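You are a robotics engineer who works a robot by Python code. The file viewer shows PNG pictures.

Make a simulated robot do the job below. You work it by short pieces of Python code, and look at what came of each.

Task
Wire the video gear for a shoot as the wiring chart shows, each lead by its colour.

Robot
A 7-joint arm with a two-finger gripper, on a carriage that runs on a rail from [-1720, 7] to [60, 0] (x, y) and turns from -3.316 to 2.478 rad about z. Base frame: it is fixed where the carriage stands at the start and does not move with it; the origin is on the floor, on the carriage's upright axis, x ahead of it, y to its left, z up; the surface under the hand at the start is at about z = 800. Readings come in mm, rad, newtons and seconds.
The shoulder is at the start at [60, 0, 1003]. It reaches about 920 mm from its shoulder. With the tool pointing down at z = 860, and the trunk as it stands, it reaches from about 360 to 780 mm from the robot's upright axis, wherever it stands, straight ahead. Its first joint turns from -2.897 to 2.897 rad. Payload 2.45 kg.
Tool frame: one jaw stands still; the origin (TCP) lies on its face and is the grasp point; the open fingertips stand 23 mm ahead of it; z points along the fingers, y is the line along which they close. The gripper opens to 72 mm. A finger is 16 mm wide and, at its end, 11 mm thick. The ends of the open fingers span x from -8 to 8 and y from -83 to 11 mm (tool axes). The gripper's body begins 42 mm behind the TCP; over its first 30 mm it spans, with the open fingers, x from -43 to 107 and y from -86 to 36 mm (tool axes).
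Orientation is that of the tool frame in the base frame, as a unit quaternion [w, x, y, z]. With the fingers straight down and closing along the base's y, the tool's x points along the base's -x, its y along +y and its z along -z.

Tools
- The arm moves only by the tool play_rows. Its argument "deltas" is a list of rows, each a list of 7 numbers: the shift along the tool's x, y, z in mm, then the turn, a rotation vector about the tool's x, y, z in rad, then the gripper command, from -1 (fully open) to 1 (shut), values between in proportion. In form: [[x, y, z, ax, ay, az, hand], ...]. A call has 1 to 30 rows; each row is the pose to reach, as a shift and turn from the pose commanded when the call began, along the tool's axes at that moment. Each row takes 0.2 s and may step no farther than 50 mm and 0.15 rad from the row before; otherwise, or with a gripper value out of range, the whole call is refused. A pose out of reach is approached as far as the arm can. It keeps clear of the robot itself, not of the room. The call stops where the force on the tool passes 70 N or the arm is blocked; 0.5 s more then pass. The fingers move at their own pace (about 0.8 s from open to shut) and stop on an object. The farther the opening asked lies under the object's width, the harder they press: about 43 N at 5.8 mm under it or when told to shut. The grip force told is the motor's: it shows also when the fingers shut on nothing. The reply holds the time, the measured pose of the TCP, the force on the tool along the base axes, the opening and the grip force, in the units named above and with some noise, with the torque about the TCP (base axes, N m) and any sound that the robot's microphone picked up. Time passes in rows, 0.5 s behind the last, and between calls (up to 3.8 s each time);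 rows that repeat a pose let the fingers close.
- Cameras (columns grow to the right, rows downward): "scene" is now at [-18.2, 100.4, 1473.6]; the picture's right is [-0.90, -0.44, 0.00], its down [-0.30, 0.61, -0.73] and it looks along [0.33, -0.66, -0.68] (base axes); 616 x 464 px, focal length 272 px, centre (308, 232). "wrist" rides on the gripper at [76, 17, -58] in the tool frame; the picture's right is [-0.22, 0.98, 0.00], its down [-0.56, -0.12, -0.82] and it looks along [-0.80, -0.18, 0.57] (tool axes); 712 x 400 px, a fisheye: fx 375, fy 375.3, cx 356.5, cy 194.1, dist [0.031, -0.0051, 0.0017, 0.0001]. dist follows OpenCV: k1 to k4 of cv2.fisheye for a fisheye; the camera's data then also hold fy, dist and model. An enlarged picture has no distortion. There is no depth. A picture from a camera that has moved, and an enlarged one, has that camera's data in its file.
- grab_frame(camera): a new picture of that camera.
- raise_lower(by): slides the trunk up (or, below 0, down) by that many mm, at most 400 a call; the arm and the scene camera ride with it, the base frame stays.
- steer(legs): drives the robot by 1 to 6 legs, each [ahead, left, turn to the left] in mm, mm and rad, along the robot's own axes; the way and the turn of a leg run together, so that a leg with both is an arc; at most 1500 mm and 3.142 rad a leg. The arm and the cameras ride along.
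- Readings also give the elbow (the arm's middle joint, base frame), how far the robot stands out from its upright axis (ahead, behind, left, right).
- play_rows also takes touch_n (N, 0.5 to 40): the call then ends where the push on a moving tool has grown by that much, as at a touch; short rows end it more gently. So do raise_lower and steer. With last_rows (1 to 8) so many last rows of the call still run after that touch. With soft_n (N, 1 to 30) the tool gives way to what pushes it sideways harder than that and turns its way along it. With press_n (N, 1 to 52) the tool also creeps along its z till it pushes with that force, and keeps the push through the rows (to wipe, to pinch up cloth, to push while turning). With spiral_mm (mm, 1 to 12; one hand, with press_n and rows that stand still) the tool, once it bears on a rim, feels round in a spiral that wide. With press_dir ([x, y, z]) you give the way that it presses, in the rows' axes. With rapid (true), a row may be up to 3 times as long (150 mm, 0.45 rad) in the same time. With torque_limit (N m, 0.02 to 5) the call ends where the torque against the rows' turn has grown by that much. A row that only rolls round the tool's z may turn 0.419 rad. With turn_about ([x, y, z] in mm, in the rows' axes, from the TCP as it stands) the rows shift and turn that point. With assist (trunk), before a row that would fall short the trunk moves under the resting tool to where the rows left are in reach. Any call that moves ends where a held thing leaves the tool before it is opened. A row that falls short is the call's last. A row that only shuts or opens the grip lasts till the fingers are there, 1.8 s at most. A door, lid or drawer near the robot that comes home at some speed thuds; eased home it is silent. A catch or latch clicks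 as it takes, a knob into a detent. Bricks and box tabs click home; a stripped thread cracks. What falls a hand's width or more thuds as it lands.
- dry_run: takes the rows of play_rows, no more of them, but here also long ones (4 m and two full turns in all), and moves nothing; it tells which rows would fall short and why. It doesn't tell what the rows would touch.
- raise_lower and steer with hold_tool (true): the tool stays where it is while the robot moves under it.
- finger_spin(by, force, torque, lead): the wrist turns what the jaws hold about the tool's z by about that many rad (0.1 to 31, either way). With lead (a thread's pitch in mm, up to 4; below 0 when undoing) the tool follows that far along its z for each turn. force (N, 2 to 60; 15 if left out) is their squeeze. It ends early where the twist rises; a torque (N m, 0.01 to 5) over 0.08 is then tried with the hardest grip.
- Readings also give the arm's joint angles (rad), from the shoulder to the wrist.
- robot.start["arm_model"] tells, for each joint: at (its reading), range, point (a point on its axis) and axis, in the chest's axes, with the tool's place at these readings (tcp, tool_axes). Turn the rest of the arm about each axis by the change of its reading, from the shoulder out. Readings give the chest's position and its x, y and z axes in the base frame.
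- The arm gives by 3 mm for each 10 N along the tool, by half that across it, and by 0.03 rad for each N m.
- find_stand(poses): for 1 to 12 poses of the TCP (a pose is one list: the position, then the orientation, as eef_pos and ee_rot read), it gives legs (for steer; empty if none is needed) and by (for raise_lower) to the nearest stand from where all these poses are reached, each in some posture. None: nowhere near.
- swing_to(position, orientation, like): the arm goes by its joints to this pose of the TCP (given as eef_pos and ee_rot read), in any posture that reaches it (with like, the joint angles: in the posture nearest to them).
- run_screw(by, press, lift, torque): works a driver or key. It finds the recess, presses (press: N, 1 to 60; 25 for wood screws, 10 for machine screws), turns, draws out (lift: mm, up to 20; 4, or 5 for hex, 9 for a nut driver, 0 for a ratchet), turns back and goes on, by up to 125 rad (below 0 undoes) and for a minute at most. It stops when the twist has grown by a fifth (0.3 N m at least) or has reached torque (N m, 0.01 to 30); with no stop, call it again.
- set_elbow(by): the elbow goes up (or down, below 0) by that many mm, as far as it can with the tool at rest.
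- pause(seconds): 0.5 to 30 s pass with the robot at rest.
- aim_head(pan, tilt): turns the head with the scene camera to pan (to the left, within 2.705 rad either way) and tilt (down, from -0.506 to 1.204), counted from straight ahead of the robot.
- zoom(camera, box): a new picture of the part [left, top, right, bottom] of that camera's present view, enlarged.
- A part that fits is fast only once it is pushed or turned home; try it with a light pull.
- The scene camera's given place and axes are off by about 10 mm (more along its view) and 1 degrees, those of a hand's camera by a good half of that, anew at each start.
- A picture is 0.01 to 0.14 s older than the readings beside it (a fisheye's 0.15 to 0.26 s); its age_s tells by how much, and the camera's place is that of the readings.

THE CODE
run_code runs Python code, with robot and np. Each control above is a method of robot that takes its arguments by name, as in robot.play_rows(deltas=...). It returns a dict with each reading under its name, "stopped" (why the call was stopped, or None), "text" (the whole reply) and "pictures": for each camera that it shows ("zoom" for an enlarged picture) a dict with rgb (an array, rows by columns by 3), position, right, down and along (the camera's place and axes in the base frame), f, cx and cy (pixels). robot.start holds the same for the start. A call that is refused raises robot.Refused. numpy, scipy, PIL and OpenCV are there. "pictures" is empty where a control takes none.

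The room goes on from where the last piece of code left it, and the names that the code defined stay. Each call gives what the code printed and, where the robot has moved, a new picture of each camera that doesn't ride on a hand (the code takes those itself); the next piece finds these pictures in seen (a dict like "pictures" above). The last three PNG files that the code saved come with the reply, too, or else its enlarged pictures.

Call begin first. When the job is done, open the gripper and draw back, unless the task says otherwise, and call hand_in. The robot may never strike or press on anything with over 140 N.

Request:
begin()

```text
The code runs in /workdir/runs/start0.
time_s: 0.0
eef_pos: [4.6, -407.2, 1172.6]
ee_rot: [0.0, 0.0, 1.0, 0.0]
ft_force: [0.6, -0.6, -0.5]
moment: [0.01, 0.0, -0.02]
gripper_width: 72.1
gripper_force: 0.1
joint angles: [1.754, 0.122, 0.054, 1.707, -0.468, 1.562, -2.159]
elbow: [47.7, -87.6, 1400.0]
trunk travel left (down, up): [-486.0, 104.0]
robot x, y, heading: [1.1, 0.3, -0.005]
stands out: [271.0, 1930.0, 219.0, 493.0]
chest position: [0.4, -0.4, 1002.4]
chest axes: [[1.0, 0.0, 0.0], [0.0, 1.0, 0.0], [0.0, 0.0, 1.0]]
head pan, tilt: [-1.11, 0.749]
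at 0 s; pictures: scene
```

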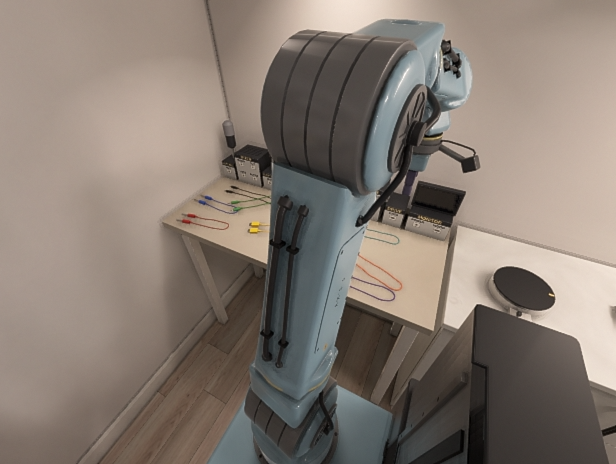

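```python
import json
from PIL import Image
s=robot.start
for k,v in s.items():
    if k!='pictures': print(k, v)
print(s['pictures'].keys())
r=robot.grab_frame(camera='wrist')
p=r['pictures']['wrist']
print({k:v for k,v in p.items() if k!='rgb'})
Image.fromarray(p['rgb']).save('w.png')
r=robot.grab_frame(camera='scene')
p=r['pictures']['scene']
print({k:v for k,v in p.items() if k!='rgb'})
```

```text
stopped None
text time_s: 0.0
eef_pos: [4.6, -407.2, 1172.6]
ee_rot: [0.0, 0.0, 1.0, 0.0]
ft_force: [0.6, -0.6, -0.5]
moment: [0.01, 0.0, -0.02]
gripper_width: 72.1
gripper_force: 0.1
joint angles: [1.754, 0.122, 0.054, 1.707, -0.468, 1.562, -2.159]
elbow: [47.7, -87.6, 1400.0]
trunk travel left (down, up): [-486.0, 104.0]
robot x, y, heading: [1.1, 0.3, -0.005]
stands out: [271.0, 1930.0, 219.0, 493.0]
chest position: [0.4, -0.4, 1002.4]
chest axes: [[1.0, 0.0, 0.0], [0.0, 1.0, 0.0], [0.0, 0.0, 1.0]]
head pan, tilt: [-1.11, 0.749]
time_s 0.0
eef_pos [4.6, -407.2, 1172.6]
ee_rot [0.0, 0.0, 1.0, 0.0]
ft_force [0.6, -0.6, -0.5]
moment [0.01, 0.0, -0.02]
gripper_width 72.1
gripper_force 0.1
joint angles [1.754, 0.122, 0.054, 1.707, -0.468, 1.562, -2.159]
elbow [47.7, -87.6, 1400.0]
trunk travel left (down, up) [-486.0, 104.0]
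robot x, y, heading [1.1, 0.3, -0.005]
stands out [271.0, 1930.0, 219.0, 493.0]
chest position [0.4, -0.4, 1002.4]
chest axes [[1.0, 0.0, 0.0], [0.0, 1.0, 0.0], [0.0, 0.0, 1.0]]
head pan, tilt [-1.11, 0.749]
arm_model {'at': [1.75475, 0.12305, 0.05445, 1.7078, -0.46722, 1.56155, -2.15897], 'range': [[-2.86234, 2.86234], [-1.46608, 2.05949], [-2.56563, 2.56563], [0.03491, 2.56563], [-2.86234, 2.86234], [-2.86234, 2.86234], [-3.00197, 3.00197]], 'point': [[60.0, 0.0, -168.4], [60.0, 0.0, 0.0], [57.3, -14.7, 120.8], [46.0, -86.6, 398.1], [31.7, -195.8, 408.5], [4.4, -407.0, 351.8], [4.4, -407.0, 281.8]], 'axis': [[0.0, 0.0, -1.0], [0.9831, -0.183, 0.0], [-0.0225, -0.1206, 0.9924], [0.9915, -0.1296, 0.0067], [-0.1235, -0.9585, -0.2569], [0.7203, -0.4806, -0.5002], [-0.0002, -0.0002, -1.0]], 'slides': [False, False, False, False, False, False, False], 'tcp': [4.4, -407.0, 170.2], 'tool_axes': [[-1.0, 0.0001, 0.0002], [0.0001, 1.0, -0.0002], [-0.0002, -0.0002, -1.0]]}
dict_keys(['scene', 'wrist'])
{'position': array([ -72.2, -391.4, 1231.9]), 'right': array([ 2.179e-01,  9.759e-01, -5.000e-04]), 'down': array([ 0.5589, -0.1244,  0.8198]), 'along': array([ 0.8   , -0.1789, -0.5726]), 'f': 375.0, 'cx': 356.5, 'cy': 194.1, 'fy': 375.3, 'dist': array([ 0.031 , -0.0051,  0.0017,  0.0001]), 'model': 'fisheye', 'age_s': 0.214}
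{'position': array([ -18.2,  100.4, 1473.6]), 'right': array([-0.8957, -0.4447,  0.    ]), 'down': array([-0.3028,  0.6098, -0.7324]), 'along': array([ 0.3257, -0.656 , -0.6808]), 'f': 271.8, 'cx': 308.0, 'cy': 232.0, 'age_s': 0.017}
at 0 s; pictures: w.png
```

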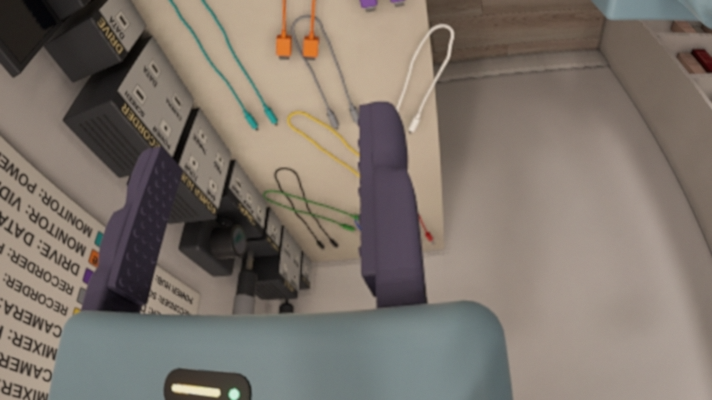

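```python
import cv2
from scipy.spatial.transform import Rotation as Rot
def q2R(q): return Rot.from_quat([q[1],q[2],q[3],q[0]]).as_matrix()
def R2q(R):
    q=Rot.from_matrix(R).as_quat(); return [float(q[3]),float(q[0]),float(q[1]),float(q[2])]
def save(p,name,rot=False):
    a=p['rgb'] if isinstance(p,dict) else p
    if rot: a=a[::-1,::-1]
    Image.fromarray(np.ascontiguousarray(a)).save(name)
def zoom(cam,box):
    r=robot.zoom(camera=cam,box=[int(b) for b in box]); return r['pictures']['zoom']
z=zoom('scene',[150,110,300,260]); save(z,'a.png'); print({k:v for k,v in z.items() if k!='rgb'}, z['rgb'].shape)
z=zoom('scene',[330,160,490,340]); save(z,'b.png')
z=zoom('wrist',[0,130,240,400]); save(z,'c.png',True); print({k:v for k,v in z.items() if k!='rgb'}, z['rgb'].shape)
```

```text
{'position': array([ -18.2,  100.4, 1473.6]), 'right': array([-0.8957, -0.4447,  0.    ]), 'down': array([-0.3028,  0.6098, -0.7324]), 'along': array([ 0.3257, -0.656 , -0.6808]), 'f': 840.7, 'cx': 564.7, 'cy': 377.4, 'age_s': 0.017} (464, 616, 3)
{'position': array([ -72.2, -391.4, 1231.9]), 'right': array([ 2.179e-01,  9.759e-01, -5.000e-04]), 'down': array([ 0.5589, -0.1244,  0.8198]), 'along': array([ 0.8   , -0.1789, -0.5726]), 'f': 574.9, 'cx': 897.6, 'cy': 166.8, 'age_s': 0.214} (712, 712, 3)
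at 0 s; pictures: a.png, b.png, c.png
```

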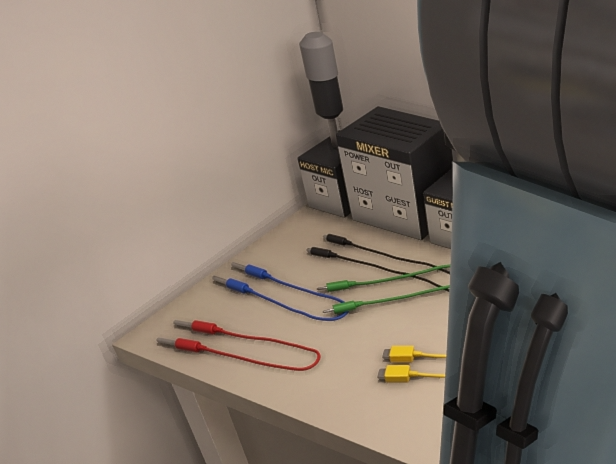

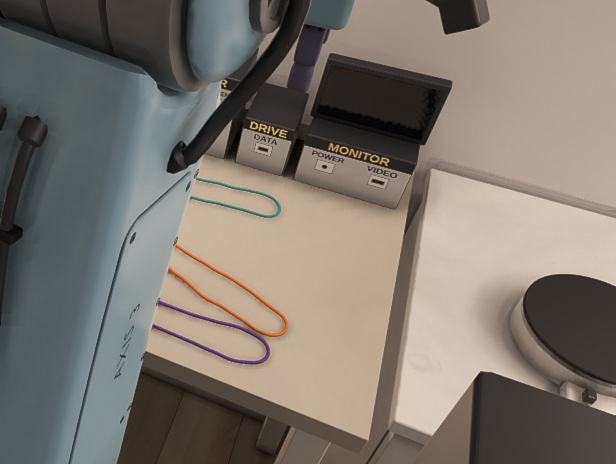

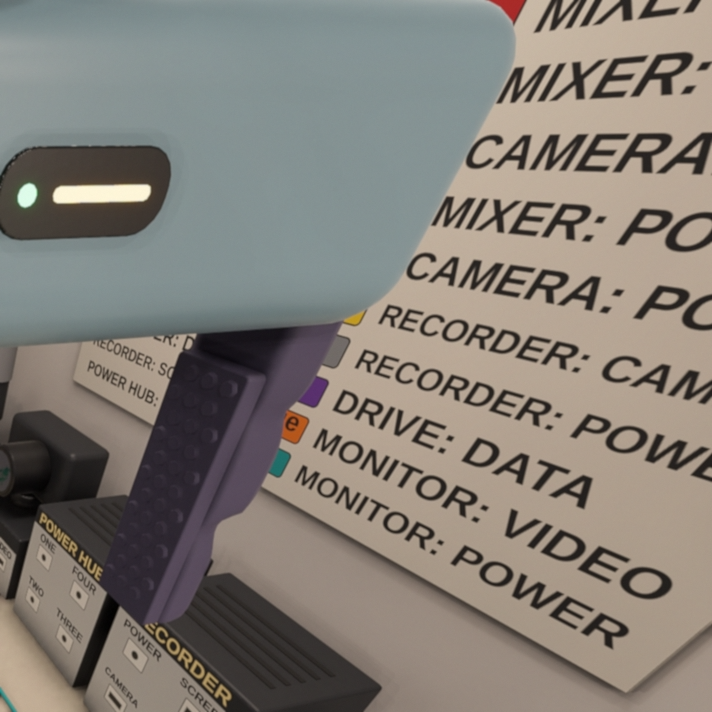

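```python
np.set_printoptions(precision=2,suppress=True,linewidth=160)
ST={'r':robot.start,'g':-1.0}
def upd(r):
    if 'eef_pos' in r: ST['r']=r
    return r
def pose():
    r=ST['r']; return np.array(r['eef_pos'],float), q2R(r['ee_rot'])
def brief(r=None):
    r=r or ST['r']
    print('t',r['time_s'],'pos',r['eef_pos'],'q',r['ee_rot'],'F',r['ft_force'],'M',r['moment'],'w',r['gripper_width'],r['gripper_force'],'stop',r['stopped'])
def play(rows,**k):
    rows=[[float(x) for x in r] for r in rows]
    r=upd(robot.play_rows(deltas=rows,**k)); ST['g']=rows[-1][6]; return r
def rows_to(p,R,g=None,step=40,astep=0.12,p0=None,R0=None):
    if p0 is None: p0,R0=pose()
    g=ST['g'] if g is None else g
    d=R0.T@(np.array(p,float)-p0); rv=Rot.from_matrix(R0.T@R).as_rotvec()
    n=int(max(1,np.ceil(np.linalg.norm(d)/step),np.ceil(np.linalg.norm(rv)/astep)))
    return [list(d*i/n)+list(rv*i/n)+[g] for i in range(1,n+1)]
def goto(p,R=None,g=None,step=40,astep=0.12,**k):
    if R is None: R=pose()[1]
    for it in range(6):
        rows=rows_to(p,R,g,step,astep)
        r=play(rows[:30],**k)
        if r['stopped'] or len(rows)<=30: break
    if r['stopped']: print('STOP',r['stopped'])
    return r
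def Rdown(yaw):
    # tool z down; tool x along (cos yaw, sin yaw)
    x=np.array([np.cos(yaw),np.sin(yaw),0]); z=np.array([0,0,-1.]); return np.stack([x,np.cross(z,x),z],1)
def grab(cam='wrist'):
    r=robot.grab_frame(camera=cam); return r['pictures'][cam]
r=goto([4.6,-380,1172],Rdown(np.pi/2)); print(r['text'])
w=grab(); save(w,'a.png',True)
```

```text
time_s: 3.2
eef_pos: [4.2, -378.9, 1172.9]
ee_rot: [0.0, 0.707, 0.707, 0.0]
ft_force: [0.6, 0.6, 0.2]
moment: [-0.02, 0.0, 0.0]
gripper_width: 72.1
gripper_force: 0.0
joint angles: [1.628, 0.058, -0.091, 1.789, -0.449, 1.541, -0.6]
elbow: [52.9, -60.4, 1407.0]
joints allow a turn about the tool's z of: [3.491, -2.443]
trunk travel left (down, up): [-486.0, 104.0]
robot x, y, heading: [1.1, 0.3, -0.005]
stands out: [271.0, 1930.0, 219.0, 443.0]
chest position: [0.4, -0.4, 1002.4]
chest axes: [[1.0, 0.0, 0.0], [0.0, 1.0, 0.0], [0.0, 0.0, 1.0]]
head pan, tilt: [-1.11, 0.749]
at 3 s; pictures: scene, a.png
```

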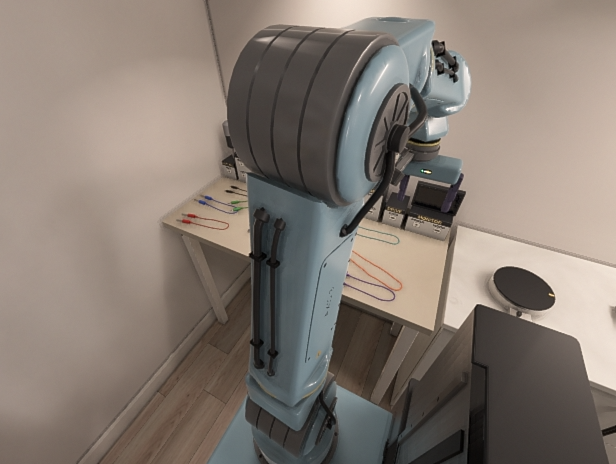

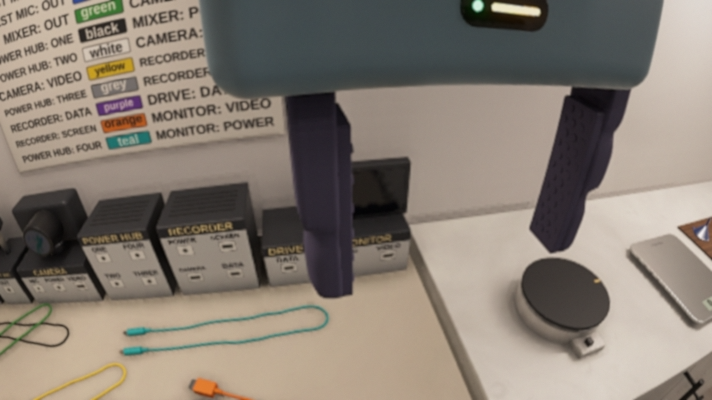

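```python
def Rtilt(a,yaw=np.pi/2):
    R=Rdown(yaw); return R@Rot.from_rotvec([0,-a,0]).as_matrix()
R=Rtilt(0.7); print(R)
rows=rows_to([250,-380,1230],R)
print(robot.dry_run(deltas=rows)['text'])
r=goto([250,-380,1230],R); print(r['text'])
w=grab(); save(w,'a.png',True)
```

```text
[[ 0.    1.   -0.  ]
 [ 0.76 -0.   -0.64]
 [-0.64  0.   -0.76]]
every row is in reach
time_s: 5.1
eef_pos: [250.4, -380.9, 1229.8]
ee_rot: [0.241, 0.666, 0.663, -0.242]
ft_force: [-0.4, -0.5, 0.3]
moment: [0.0, -0.04, 0.03]
gripper_width: 72.1
gripper_force: 0.1
joint angles: [1.421, -0.098, 0.433, 1.909, -0.716, 0.904, 0.609]
elbow: [76.1, 6.8, 1411.2]
joints allow a turn about the tool's z of: [2.443, -3.665]
trunk travel left (down, up): [-486.0, 104.0]
robot x, y, heading: [1.1, 0.3, -0.005]
stands out: [315.0, 1930.0, 218.0, 402.0]
chest position: [0.2, -0.5, 1002.6]
chest axes: [[1.0, 0.0, 0.0002], [0.0, 1.0, 0.0001], [-0.0002, -0.0001, 1.0]]
head pan, tilt: [-1.11, 0.749]
at 5 s; pictures: scene, a.png
```

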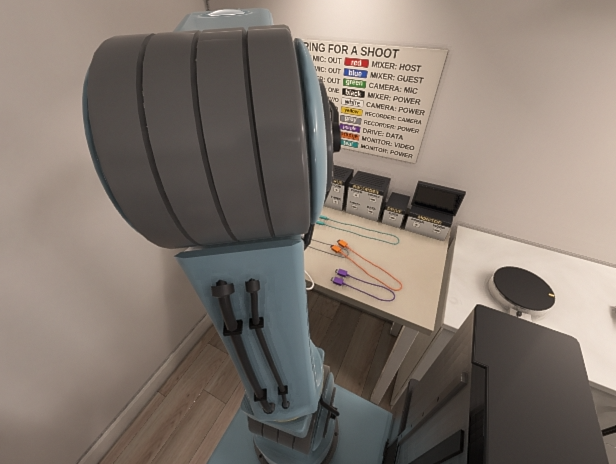

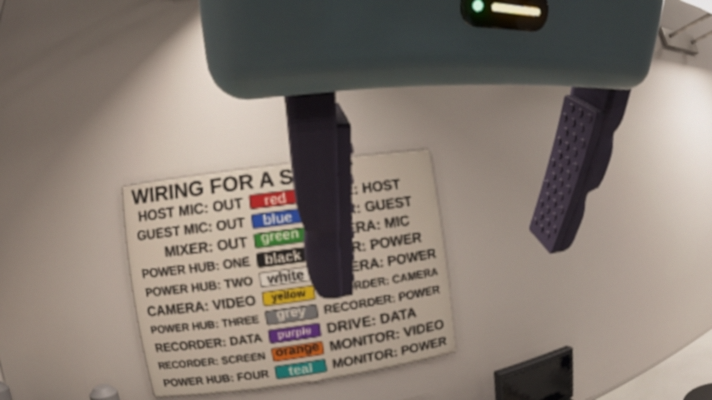

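```python
z=zoom('wrist',[245,0,600,260]); save(z,'a.png',True)
z=zoom('scene',[295,30,460,170]); save(z,'b.png')
z=zoom('scene',[295,160,470,320]); save(z,'c.png')
```

```text
at 5 s; pictures: a.png, b.png, c.png
```

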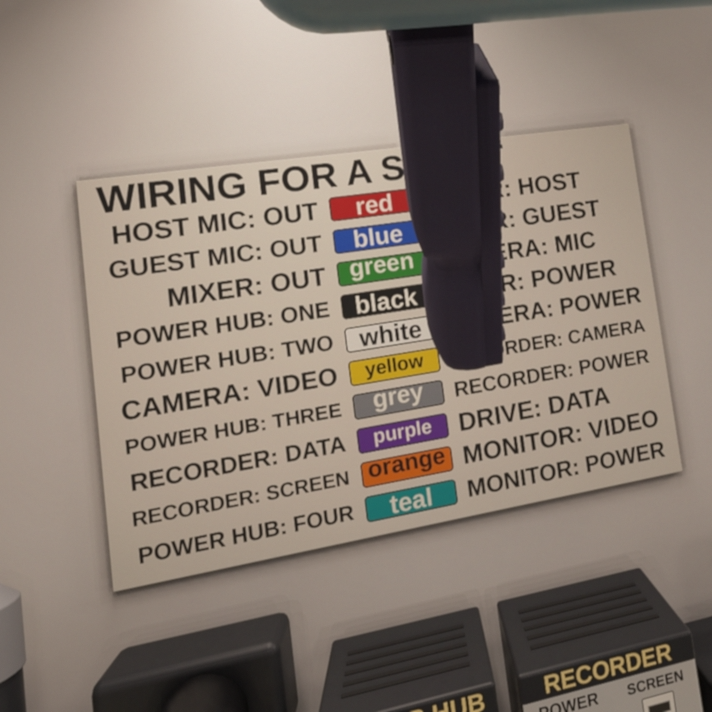

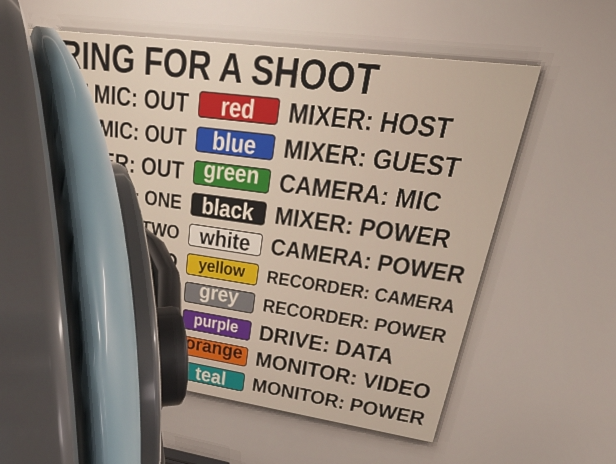

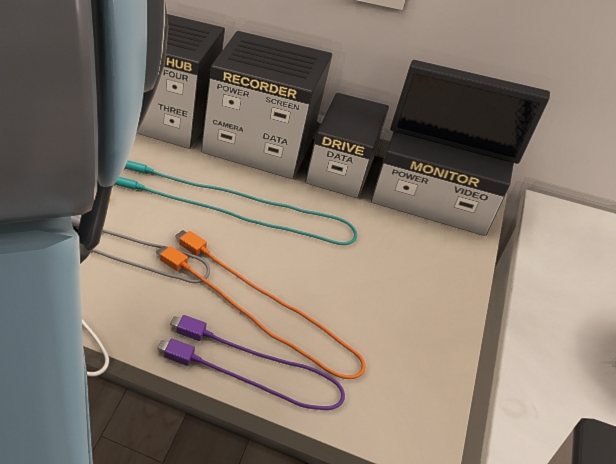

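```python
SHOTS={}
def settle(s=0.5):
    return upd(robot.pause(seconds=s))
def shot(name,box=None):
    r=robot.grab_frame(camera='wrist') if box is None else robot.zoom(camera='wrist',box=[int(b) for b in box])
    p=dict(r['pictures']['wrist' if box is None else 'zoom'])
    p['tp'],p['tR']=pose()
    SHOTS[name]=p
    return p
r=goto([380,-330,1120],Rtilt(-0.35)); print(r['text'])
settle()
w=shot('s1'); save(w,'a.png',True)
z=shot('s1z',[250,0,712,400]); save(z,'b.png',True)
print(robot.grab_frame(camera='wrist').keys())
```

```text
time_s: 7.4
eef_pos: [380.3, -329.7, 1117.7]
ee_rot: [-0.122, 0.696, 0.697, 0.123]
ft_force: [-0.4, -0.6, -0.3]
moment: [-0.03, 0.01, 0.02]
gripper_width: 72.1
gripper_force: 0.0
joint angles: [1.272, 0.433, 0.562, 1.534, -0.518, 1.775, 0.284]
elbow: [136.6, -186.2, 1358.5]
joints allow a turn about the tool's z of: [2.967, -3.84]
trunk travel left (down, up): [-486.0, 104.0]
robot x, y, heading: [1.1, 0.3, -0.005]
stands out: [440.0, 1930.0, 218.0, 449.0]
chest position: [0.1, -0.2, 1002.1]
chest axes: [[1.0, 0.0, 0.0003], [0.0, 1.0, -0.0002], [-0.0003, 0.0002, 1.0]]
head pan, tilt: [-1.11, 0.749]
dict_keys(['stopped', 'text', 'taken', 'pictures'])
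at 8 s; pictures: scene, a.png, b.png
```

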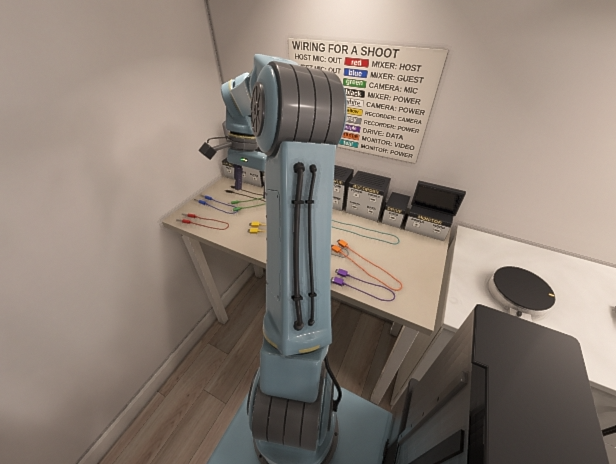

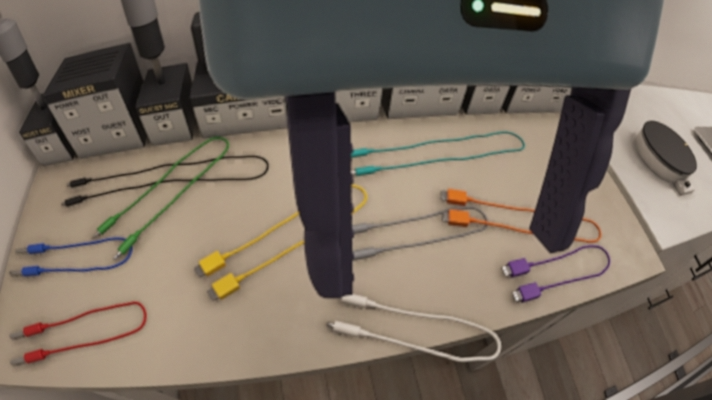

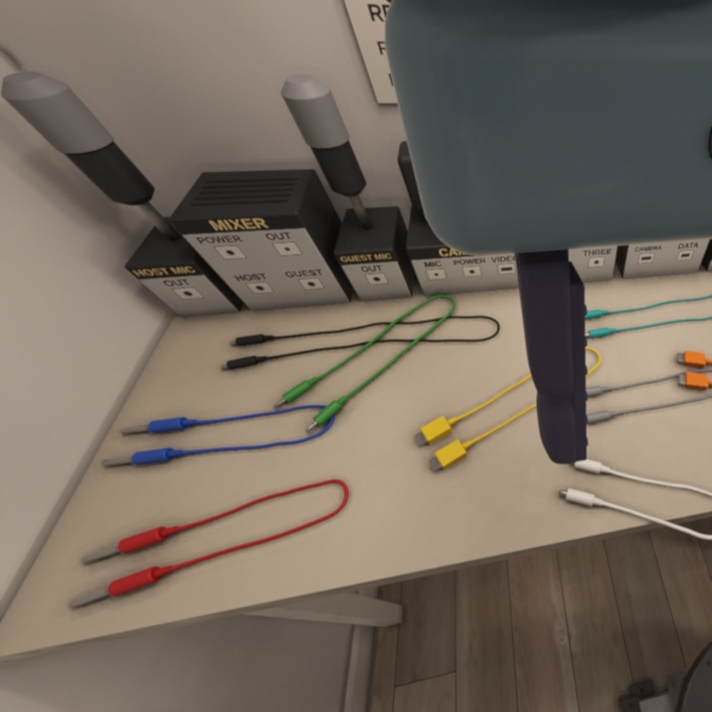

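```python
def ray_cam(p,u,v):
    if p.get('model')=='fisheye':
        xd=(u-p['cx'])/p['f']; yd=(v-p['cy'])/p['fy']; td=np.hypot(xd,yd); k=p['dist']; t=td
        for i in range(20): t=td/(1+k[0]*t**2+k[1]*t**4+k[2]*t**6+k[3]*t**8)
        s=np.sin(t)/max(td,1e-9); d=np.array([xd*s,yd*s,np.cos(t)])
    else:
        d=np.array([(u-p['cx'])/p['f'],(v-p['cy'])/p['f'],1.]); d/=np.linalg.norm(d)
    return d
def camRT(p):
    return np.array(p['position'],float), np.stack([p['right'],p['down'],p['along']],1)
def ray(p,u,v,rot=False):
    if rot:
        h,w=p['rgb'].shape[:2]; u=w-1-u; v=h-1-v
    c,R=camRT(p); return c,R@ray_cam(p,u,v)
def hit(p,u,v,z=800,rot=False,ax=2):
    c,d=ray(p,u,v,rot); return c+d*(z-c[ax])/d[ax]
def proj(p,P):
    c,R=camRT(p); X=(np.atleast_2d(P)-c)@R
    if p.get('model')=='fisheye':
        rr=np.hypot(X[:,0],X[:,1]); t=np.arctan2(rr,X[:,2]); k=p['dist']
        td=t*(1+k[0]*t**2+k[1]*t**4+k[2]*t**6+k[3]*t**8); s=td/np.maximum(rr,1e-9)
        return np.stack([p['cx']+p['f']*X[:,0]*s,p['cy']+p['fy']*X[:,1]*s],1)
    return np.stack([p['cx']+p['f']*X[:,0]/X[:,2],p['cy']+p['f']*X[:,1]/X[:,2]],1)
z=SHOTS['s1z']
for n,(u,v) in dict(backleft=(175,316),frontleft=(0,657),red1=(143,541),red2=(133,583),blue1=(167,426),blk=(250,340),mixL=(250,312),mixR=(350,300),yel=(435,430),white=(580,497)).items():
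    print(n,hit(z,u,v,800,True))
w=SHOTS['s1']
for n,(u,v) in dict(frontright=(662,270),backright=(600,112),pur=(515,267)).items():
    print(n,hit(w,u,v,800,True))
print(robot.grab_frame(camera='wrist')['taken'])
```

```text
backleft [ 823.07 -714.46  800.  ]
frontleft [ 813.45 -354.53  800.  ]
red1 [ 748.06 -425.91  800.  ]
red2 [ 741.92 -390.88  800.  ]
blue1 [ 772.34 -546.51  800.  ]
blk [ 723.55 -659.59  800.  ]
mixL [ 736.61 -709.97  800.  ]
mixR [ 615.83 -716.8   800.  ]
yel [ 498.27 -495.17  800.  ]
white [ 352.44 -392.79  800.  ]
frontright [-147.33 -354.88  800.  ]
backright [-262.33 -712.2   800.  ]
pur [ 124.33 -424.87  800.  ]
at 8 s; pictures: none, as the robot has not moved
```

```python
r=goto([520,-400,1080],Rtilt(0.0)); print(r['text'])
settle()
w=shot('s2'); save(w,'a.png',True)
z=shot('s2z',[400,0,712,300]); save(z,'b.png',True)
```

```text
time_s: 9.3
eef_pos: [519.0, -398.4, 1082.1]
ee_rot: [-0.002, 0.705, 0.709, 0.0]
ft_force: [-0.4, -0.8, -0.4]
moment: [0.02, -0.04, 0.0]
gripper_width: 72.1
gripper_force: 0.1
joint angles: [0.939, 0.712, 0.452, 1.107, -0.796, 1.663, 0.532]
elbow: [241.8, -225.5, 1286.5]
joints allow a turn about the tool's z of: [4.014, -3.665]
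trunk travel left (down, up): [-486.0, 104.0]
robot x, y, heading: [1.1, 0.3, -0.005]
stands out: [584.0, 1930.0, 218.0, 461.0]
chest position: [0.0, -0.3, 1002.7]
chest axes: [[1.0, 0.0, 0.0004], [0.0, 1.0, -0.0001], [-0.0004, 0.0001, 1.0]]
head pan, tilt: [-1.11, 0.749]
at 10 s; pictures: scene, a.png, b.png
```

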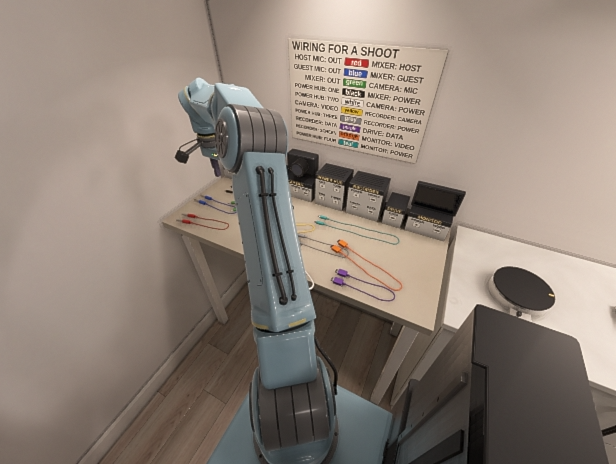

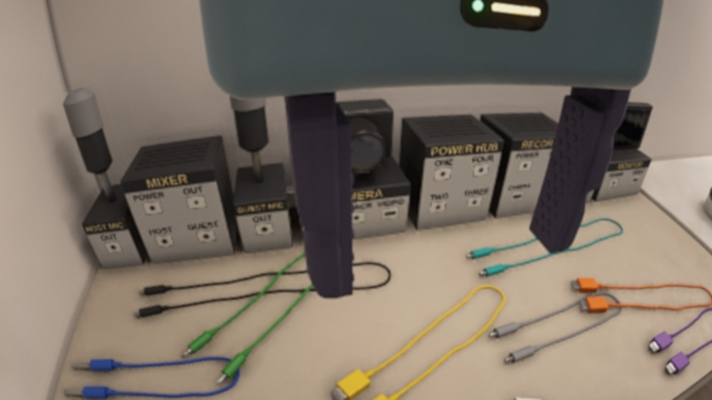

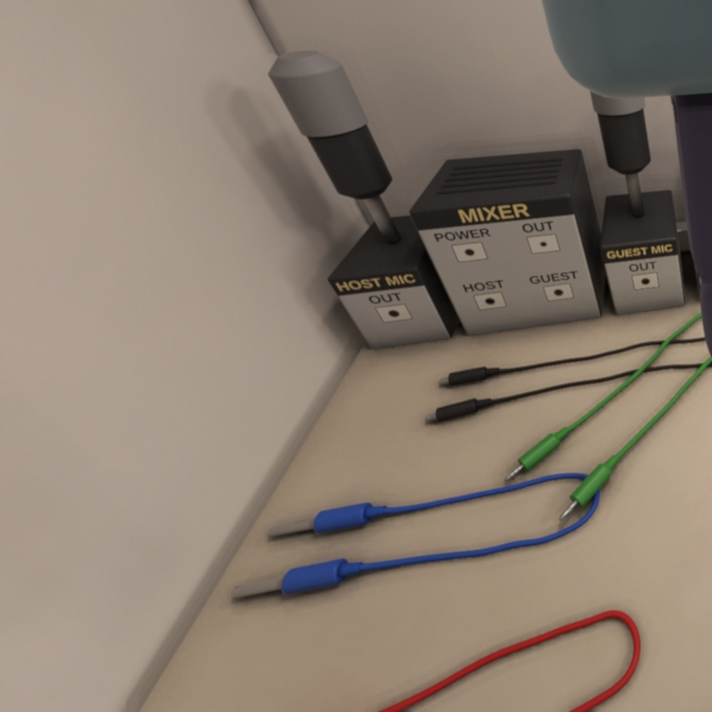

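```python
def tri(rays):
    A=np.zeros((3,3)); b=np.zeros(3)
    for c,d in rays:
        M=np.eye(3)-np.outer(d,d); A+=M; b+=M@c
    P=np.linalg.solve(A,b)
    return P,[float(np.linalg.norm(np.cross(P-c,d))) for c,d in rays]
a=SHOTS['s1z']; b=SHOTS['s2z']
for n,(p1,p2) in dict(host=((188,293),(394,313)),mpow=((230,252),(469,252)),mout=((287,249),(543,244)),mhost=((259,288),(490,301)),mguest=((311,284),(558,292)),guest=((376,279),(645,281)),mixR=((350,300),(600,317)),bluetip=((105,463),(234,594)),greentip=((308,429),(562,517)),mictop=((38,85),(305,62))).items():
    print(n,*tri([ray(a,*p1,True),ray(b,*p2,True)]))
```

```text
host [ 787.95 -718.57  834.26] [1.698587672615595, 1.6985877592492764]
mpow [ 709.93 -719.41  888.48] [1.6481201775668972, 1.6480189175215592]
mout [ 650.13 -718.13  888.95] [1.7983436209810837, 1.7980745639065236]
mhost [ 707.36 -714.43  837.19] [1.7706195967640386, 1.7704041745722923]
mguest [ 650.28 -718.83  833.91] [2.025447650525851, 2.0250886054270865]
guest [ 570.89 -717.89  834.7 ] [1.9513198090814334, 1.9508077896963063]
mixR [ 621.44 -728.02  790.48] [0.5377951056963934, 0.5364566190222201]
bluetip [ 829.55 -522.68  784.41] [1.47839959036829, 1.4783989177674521]
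greentip [ 633.92 -523.02  796.07] [1.4280108059664476, 1.4277633667217402]
mictop [ 789.21 -774.59 1034.24] [2.269740902858678, 2.2699755069280116]
at 10 s; pictures: none, as the robot has not moved
```

```python
def fs(p,R):
    r=robot.find_stand(poses=[[float(x) for x in p]+R2q(R)])
    return r
r=fs([570,-680,840],Rtilt(0.3)); print(r)
for x in [400,500,570,650,710,788]:
    out=[]
    for a,yaw in [(0,90),(0.35,90),(0.35,135),(0.7,135),(1.0,135),(1.3,135),(1.5,135)]:
        r=fs([x,-680,845],Rtilt(a,np.radians(yaw)))
        out.append((a,yaw,r.get('legs'),r.get('by')))
    print(x,out)
```

```text
{'stopped': None, 'text': 'legs: None\nby: None', 'legs': None, 'by': None, 'pictures': {}}
400 [(0, 90, None, None), (0.35, 90, [[57.8, -0.2, 0.0], [0.0, 0.0, -0.262]], 0.0), (0.35, 135, [[57.8, -0.2, 0.0], [0.0, 0.0, -0.262]], 0.0), (0.7, 135, [[57.8, -0.2, 0.0], [0.0, 0.0, -0.262]], 0.0), (1.0, 135, [[57.8, -0.2, 0.0], [0.0, 0.0, -0.262]], 0.0), (1.3, 135, [[57.8, -0.2, 0.0]], 0.0), (1.5, 135, [[57.8, -0.2, 0.0]], 0.0)]
500 [(0, 90, None, None), (0.35, 90, None, None), (0.35, 135, [[57.8, -0.2, 0.0], [0.0, 0.0, -1.047]], 0.0), (0.7, 135, [[57.8, -0.2, 0.0], [0.0, 0.0, -0.262]], 0.0), (1.0, 135, [[57.8, -0.2, 0.0], [0.0, 0.0, -0.262]], 0.0), (1.3, 135, [[57.8, -0.2, 0.0], [0.0, 0.0, -0.262]], -100.0), (1.5, 135, [[57.8, -0.2, 0.0], [0.0, 0.0, -0.262]], -100.0)]
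570 [(0, 90, None, None), (0.35, 90, None, None), (0.35, 135, None, None), (0.7, 135, [[57.8, -0.2, 0.0], [0.0, 0.0, -0.262]], 0.0), (1.0, 135, [[57.8, -0.2, 0.0]], 0.0), (1.3, 135, [[57.8, -0.2, 0.0]], -100.0), (1.5, 135, [[57.8, -0.2, 0.0]], -100.0)]
650 [(0, 90, None, None), (0.35, 90, None, None), (0.35, 135, None, None), (0.7, 135, None, None), (1.0, 135, [[57.8, -0.2, 0.0], [0.0, 0.0, -0.524]], 0.0), (1.3, 135, [[57.8, -0.2, 0.0]], -100.0), (1.5, 135, [[57.8, -0.2, 0.0]], -100.0)]
710 [(0, 90, None, None), (0.35, 90, None, None), (0.35, 135, None, None), (0.7, 135, None, None), (1.0, 135, None, None), (1.3, 135, None, None), (1.5, 135, None, None)]
788 [(0, 90, None, None), (0.35, 90, None, None), (0.35, 135, None, None), (0.7, 135, None, None), (1.0, 135, None, None), (1.3, 135, None, None), (1.5, 135, None, None)]
at 10 s; pictures: scene
```

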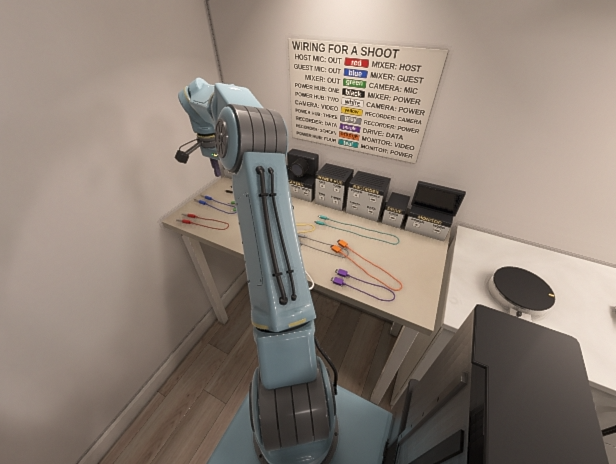

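```python
r=upd(robot.aim_head(pan=0.0,tilt=1.0)); save(grab('scene'),'a.png')
r=upd(robot.aim_head(pan=2.6,tilt=0.9)); save(grab('scene'),'b.png')
r=upd(robot.aim_head(pan=-2.3,tilt=0.7)); save(grab('scene'),'c.png')
r=upd(robot.aim_head(pan=-1.0,tilt=0.6))
```

```text
at 20 s; pictures: scene, a.png, b.png, c.png
```

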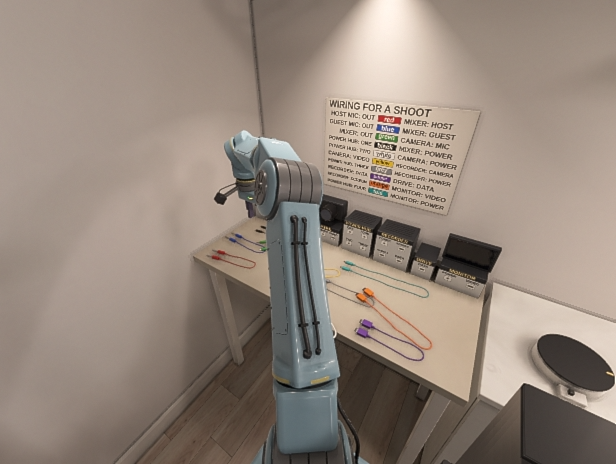

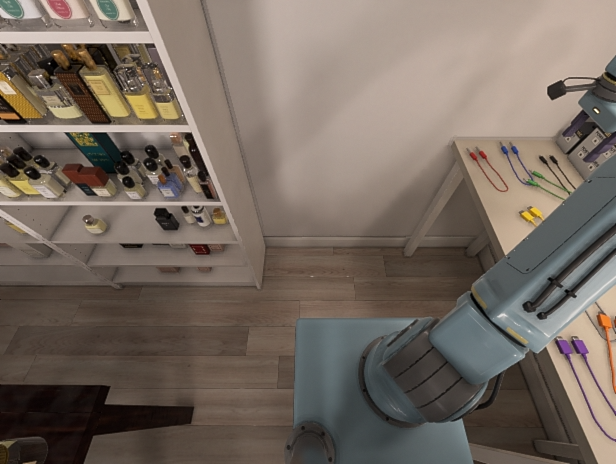

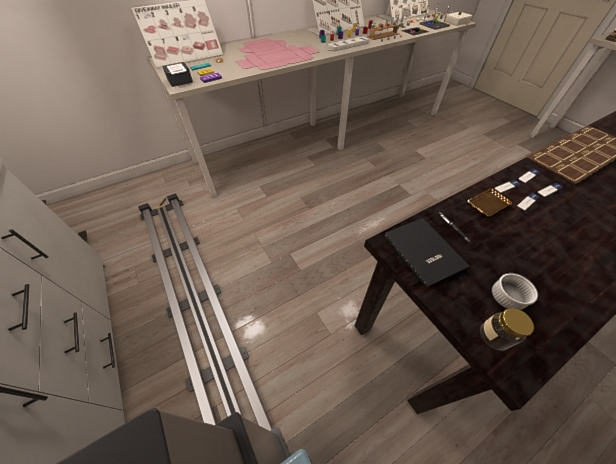

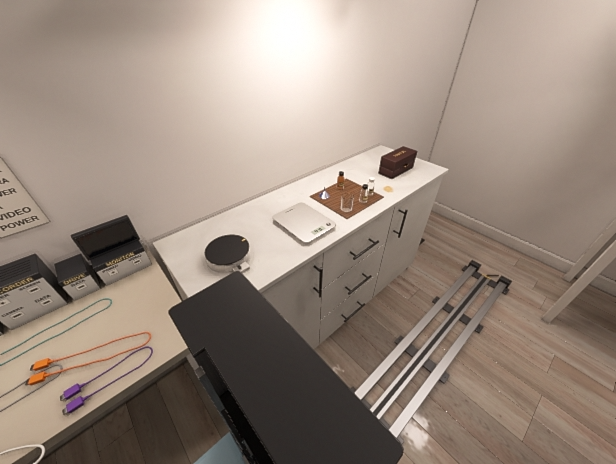

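```python
r=goto([330,-400,1100],Rtilt(0.0)); brief()
r=upd(robot.steer(legs=[[120,0,0]])); print(r['text'])
for i in range(6):
    r=settle(); p=grab(); print(r['eef_pos'],r['ee_rot'],r['joint angles'],p['position'],np.round(p['right']*1000,1),np.round(p['down']*1000,1))
```

```text
t 21.8 pos [331.7, -398.5, 1097.7] q [0.001, 0.708, 0.706, -0.001] F [0.1, 0.2, -0.1] M [0.01, -0.01, 0.0] w 72.1 0.1 stop None
time_s: 23.1
eef_pos: [388.1, -399.1, 1098.1]
ee_rot: [0.001, 0.708, 0.706, -0.001]
ft_force: [0.3, -0.7, -0.7]
moment: [-0.03, 0.02, -0.01]
gripper_width: 72.1
gripper_force: 0.1
joint angles: [1.335, 0.363, 0.483, 1.648, -0.574, 1.388, 0.37]
elbow: [176.4, -166.9, 1369.2]
trunk travel left (down, up): [-485.0, 105.0]
robot x, y, heading: [55.4, 1.1, 0.001]
stands out: [391.0, 1988.0, 218.0, 456.0]
chest position: [57.8, -0.4, 1002.0]
chest axes: [[1.0, 0.0, -0.0002], [0.0, 1.0, 0.0], [0.0002, 0.0, 1.0]]
head pan, tilt: [-0.998, 0.602]
cut short: leg 1
[387.8, -399.1, 1098.1] [0.002, 0.708, 0.706, -0.001] [1.335, 0.363, 0.483, 1.648, -0.574, 1.388, 0.37] [ 404.2 -323.1 1156.5] [ 975.9 -218.6    0.4] [-125.1 -557.2  820.9]
[387.8, -399.1, 1098.1] [0.002, 0.708, 0.706, -0.001] [1.335, 0.363, 0.483, 1.648, -0.574, 1.388, 0.37] [ 404.2 -323.2 1156.5] [ 975.9 -218.6    0.4] [-125.1 -557.2  820.9]
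[387.8, -399.1, 1098.1] [0.001, 0.708, 0.706, 0.0] [1.335, 0.363, 0.483, 1.648, -0.574, 1.388, 0.37] [ 404.2 -323.2 1156.5] [ 975.8 -218.6    0.4] [-125.1 -557.2  820.9]
[387.8, -399.1, 1098.1] [0.002, 0.708, 0.706, -0.001] [1.335, 0.363, 0.483, 1.648, -0.574, 1.388, 0.37] [ 404.2 -323.2 1156.5] [ 975.8 -218.6    0.4] [-125.1 -557.1  820.9]
[387.8, -399.1, 1098.1] [0.002, 0.708, 0.706, -0.001] [1.335, 0.363, 0.483, 1.648, -0.574, 1.388, 0.37] [ 404.2 -323.2 1156.5] [ 975.9 -218.6    0.4] [-125.1 -557.2  820.9]
[387.8, -399.1, 1098.1] [0.002, 0.708, 0.706, -0.001] [1.335, 0.363, 0.483, 1.648, -0.574, 1.388, 0.37] [ 404.2 -323.2 1156.5] [ 975.8 -218.6    0.4] [-125.1 -557.1  820.9]
at 26 s; pictures: scene
```

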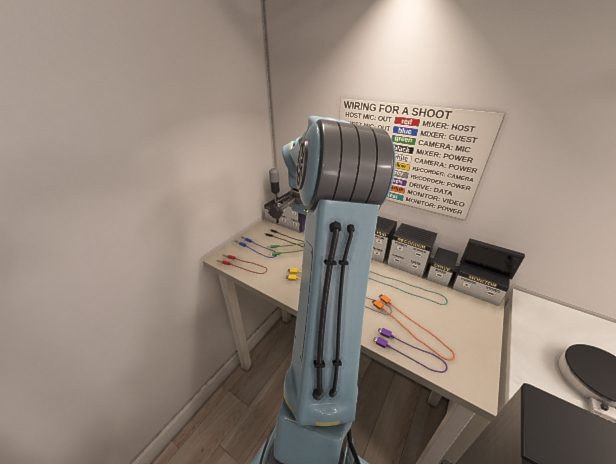

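```python
r=upd(robot.aim_head(pan=-0.6,tilt=1.2)); p=grab('scene'); save(p,'a.png'); P0=p
print({k:v for k,v in p.items() if k!='rgb'})
r=upd(robot.steer(legs=[[0,0,-0.3]],hold_tool=True)); print(r['text'])
P1=grab('scene')
```

```text
{'position': array([  48.8,  150. , 1437.6]), 'right': array([-0.56, -0.83,  0.  ]), 'down': array([-0.77,  0.53, -0.36]), 'along': array([ 0.3 , -0.2 , -0.93]), 'f': 271.8, 'cx': 308.0, 'cy': 232.0, 'age_s': 0.037}
time_s: 30.5
eef_pos: [386.1, -398.9, 1097.6]
ee_rot: [0.001, 0.711, 0.703, 0.002]
ft_force: [-0.3, 0.2, -0.5]
moment: [0.0, 0.0, -0.02]
gripper_width: 72.1
gripper_force: 0.0
joint angles: [1.087, 0.344, 0.576, 1.695, -0.586, 1.37, 0.428]
elbow: [164.5, -176.9, 1374.2]
trunk travel left (down, up): [-485.0, 105.0]
robot x, y, heading: [61.1, -0.7, -0.308]
stands out: [498.0, 1934.0, 229.0, 708.0]
chest position: [57.7, -0.4, 1002.0]
chest axes: [[0.9535, -0.3012, -0.0001], [0.3012, 0.9535, 0.0], [0.0, 0.0, 1.0]]
head pan, tilt: [-0.6, 1.199]
at 30 s; pictures: scene, a.png
```

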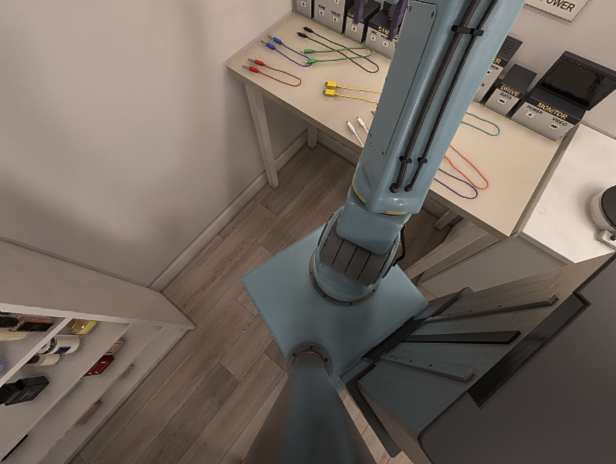

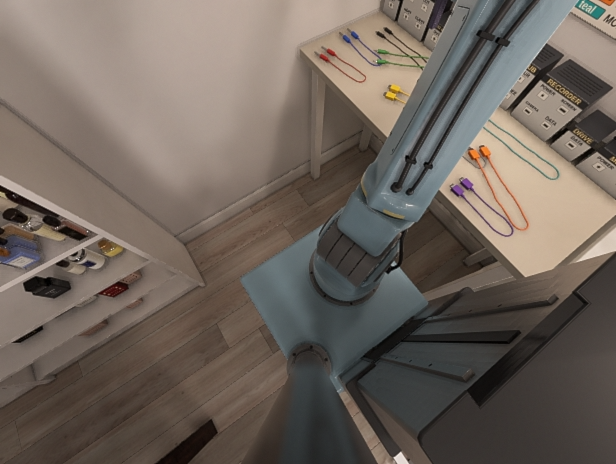

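```python
r=upd(robot.steer(legs=[[0,0,-0.47]],hold_tool=True)); print(r['text'])
r=upd(robot.aim_head(pan=-0.2,tilt=0.65))
r=goto([380,-500,960],Rtilt(0.0)); brief()
settle(); w=shot('c0'); save(w,'a.png',True)
z=shot('c0z',[370,0,712,340]); save(z,'b.png',True)
```

```text
time_s: 34.7
eef_pos: [387.3, -399.7, 1098.2]
ee_rot: [0.002, 0.71, 0.704, -0.001]
ft_force: [0.5, -0.2, -0.5]
moment: [0.0, 0.03, -0.01]
gripper_width: 72.1
gripper_force: 0.0
joint angles: [0.695, 0.347, 0.749, 1.731, -0.646, 1.368, 0.546]
elbow: [145.6, -204.4, 1374.3]
trunk travel left (down, up): [-485.0, 105.0]
robot x, y, heading: [55.6, 0.5, -0.779]
stands out: [568.0, 1511.0, 235.0, 1472.0]
chest position: [57.6, -0.4, 1001.9]
chest axes: [[0.715, -0.6992, -0.0001], [0.6992, 0.715, 0.0], [0.0, -0.0001, 1.0]]
head pan, tilt: [-0.6, 1.199]
t 37.5 pos [380.8, -501.6, 961.6] q [0.001, 0.706, 0.708, -0.001] F [0.2, 0.2, 0.7] M [-0.04, -0.03, 0.02] w 72.1 0.1 stop None
at 38 s; pictures: scene, a.png, b.png
```

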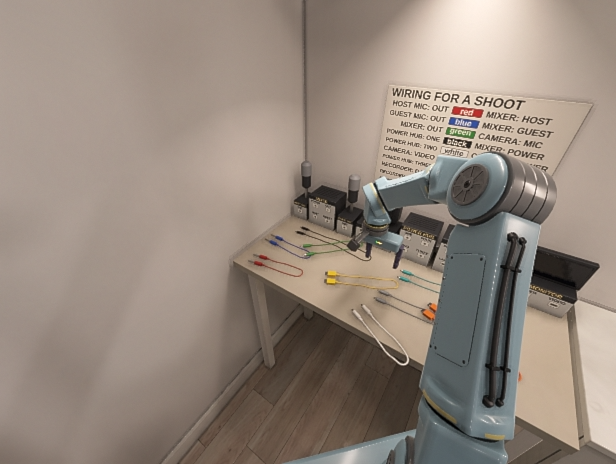

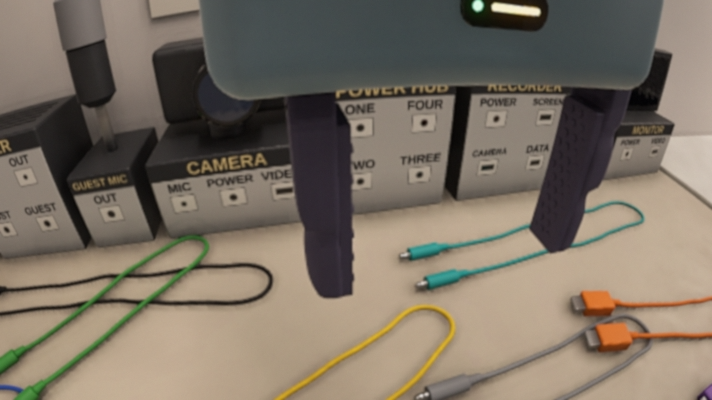

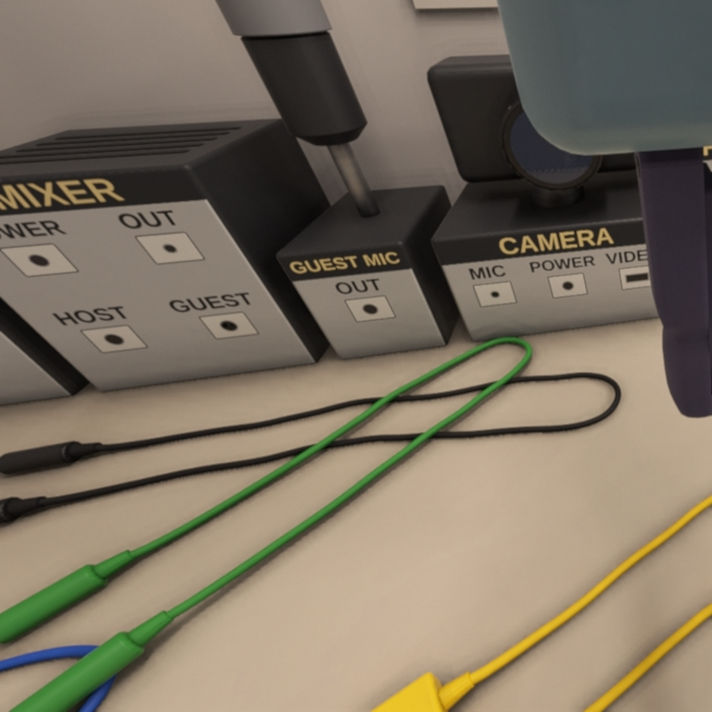

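```python
w=SHOTS['c0']
px=dict(mix_out=(25,176),mix_host=(7,229),mix_guest=(48,224),guest=(111,214),cam_mic=(184,203),cam_pow=(233,197),cam_vid=(283,190),hub1=(360,127),hub4=(424,122),hub2=(360,181),hub3=(419,174),rec_pow=(496,118),rec_scr=(545,117),rec_cam=(487,167),rec_data=(534,162),mon_pow=(627,153),mon_vid=(655,151))
SOCK={}
for n,(u,v) in px.items():
    SOCK[n]=hit(w,u,v,-718,True,1); print(n,SOCK[n])
SOCK['host']=np.array([788,-718,834.]); SOCK['mix_pow']=np.array([710,-718,889.])
def zoom_at(P,half_mm=20,base=None,minpx=60):
    base=base or grab()
    uv=proj(base,P)[0]; dist=np.linalg.norm(P-base['position']); h=max(minpx,half_mm*375/dist)
    box=[uv[0]-h,uv[1]-h,uv[0]+h,uv[1]+h]
    dx=max(0,-box[0])-max(0,box[2]-712); dy=max(0,-box[1])-max(0,box[3]-400)
    box=[box[0]+dx,box[1]+dy,box[2]+dx,box[3]+dy]
    box=[int(round(b)) for b in box]
    box=[max(0,box[0]),max(0,box[1]),min(712,box[2]),min(400,box[3])]
    p=dict(robot.zoom(camera='wrist',box=box)['pictures']['zoom']); p['tp'],p['tR']=pose()
    return p
def rectify(p,O,ex,ey,W,H,s):
    # image of plane: centre O, axes ex (right), ey (down), size W x H mm, s px/mm
    us=(np.arange(int(W*s))-(int(W*s)-1)/2)/s; vs=(np.arange(int(H*s))-(int(H*s)-1)/2)/s
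    U,V=np.meshgrid(us,vs); P=O+U[...,None]*np.array(ex)+V[...,None]*np.array(ey)
    uv=proj(p,P.reshape(-1,3)).reshape(U.shape+(2,)).astype(np.float32)
    return cv2.remap(p['rgb'],uv[...,0],uv[...,1],cv2.INTER_LINEAR)
import time
t=time.time(); z=zoom_at(SOCK['hub3']); print(time.time()-t, z['f'],z['cx'],z['cy'],z['rgb'].shape); save(z,'a.png',True)
z2=zoom_at(SOCK['rec_cam']); save(z2,'b.png',True)
save(np.hstack([rectify(z,SOCK['hub3'],[-1,0,0],[0,0,-1],40,40,10),rectify(z2,SOCK['rec_cam'],[-1,0,0],[0,0,-1],40,40,10)]),'c.png')
```

```text
mix_out [ 647.27 -718.    889.49]
mix_host [ 705.06 -718.    834.68]
mix_guest [ 646.49 -718.    833.25]
guest [ 568.99 -718.    834.25]
cam_mic [ 492.53 -718.    835.28]
cam_pow [ 445.76 -718.    834.83]
cam_vid [ 399.26 -718.    835.58]
hub1 [ 327.47 -718.    890.16]
hub4 [ 267.98 -718.    890.37]
hub2 [ 327.09 -718.    835.37]
hub3 [ 267.95 -718.    835.78]
rec_pow [ 190.92 -718.    890.67]
rec_scr [ 127.6  -718.    890.12]
rec_cam [ 190.63 -718.    835.56]
rec_data [ 127.67 -718.    835.96]
mon_pow [ -41.16 -718.    836.76]
mon_vid [-112.55 -718.    836.23]
3.1983184814453125 2108.0 737.3 171.3 (712, 712, 3)
at 38 s; pictures: a.png, b.png, c.png
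```

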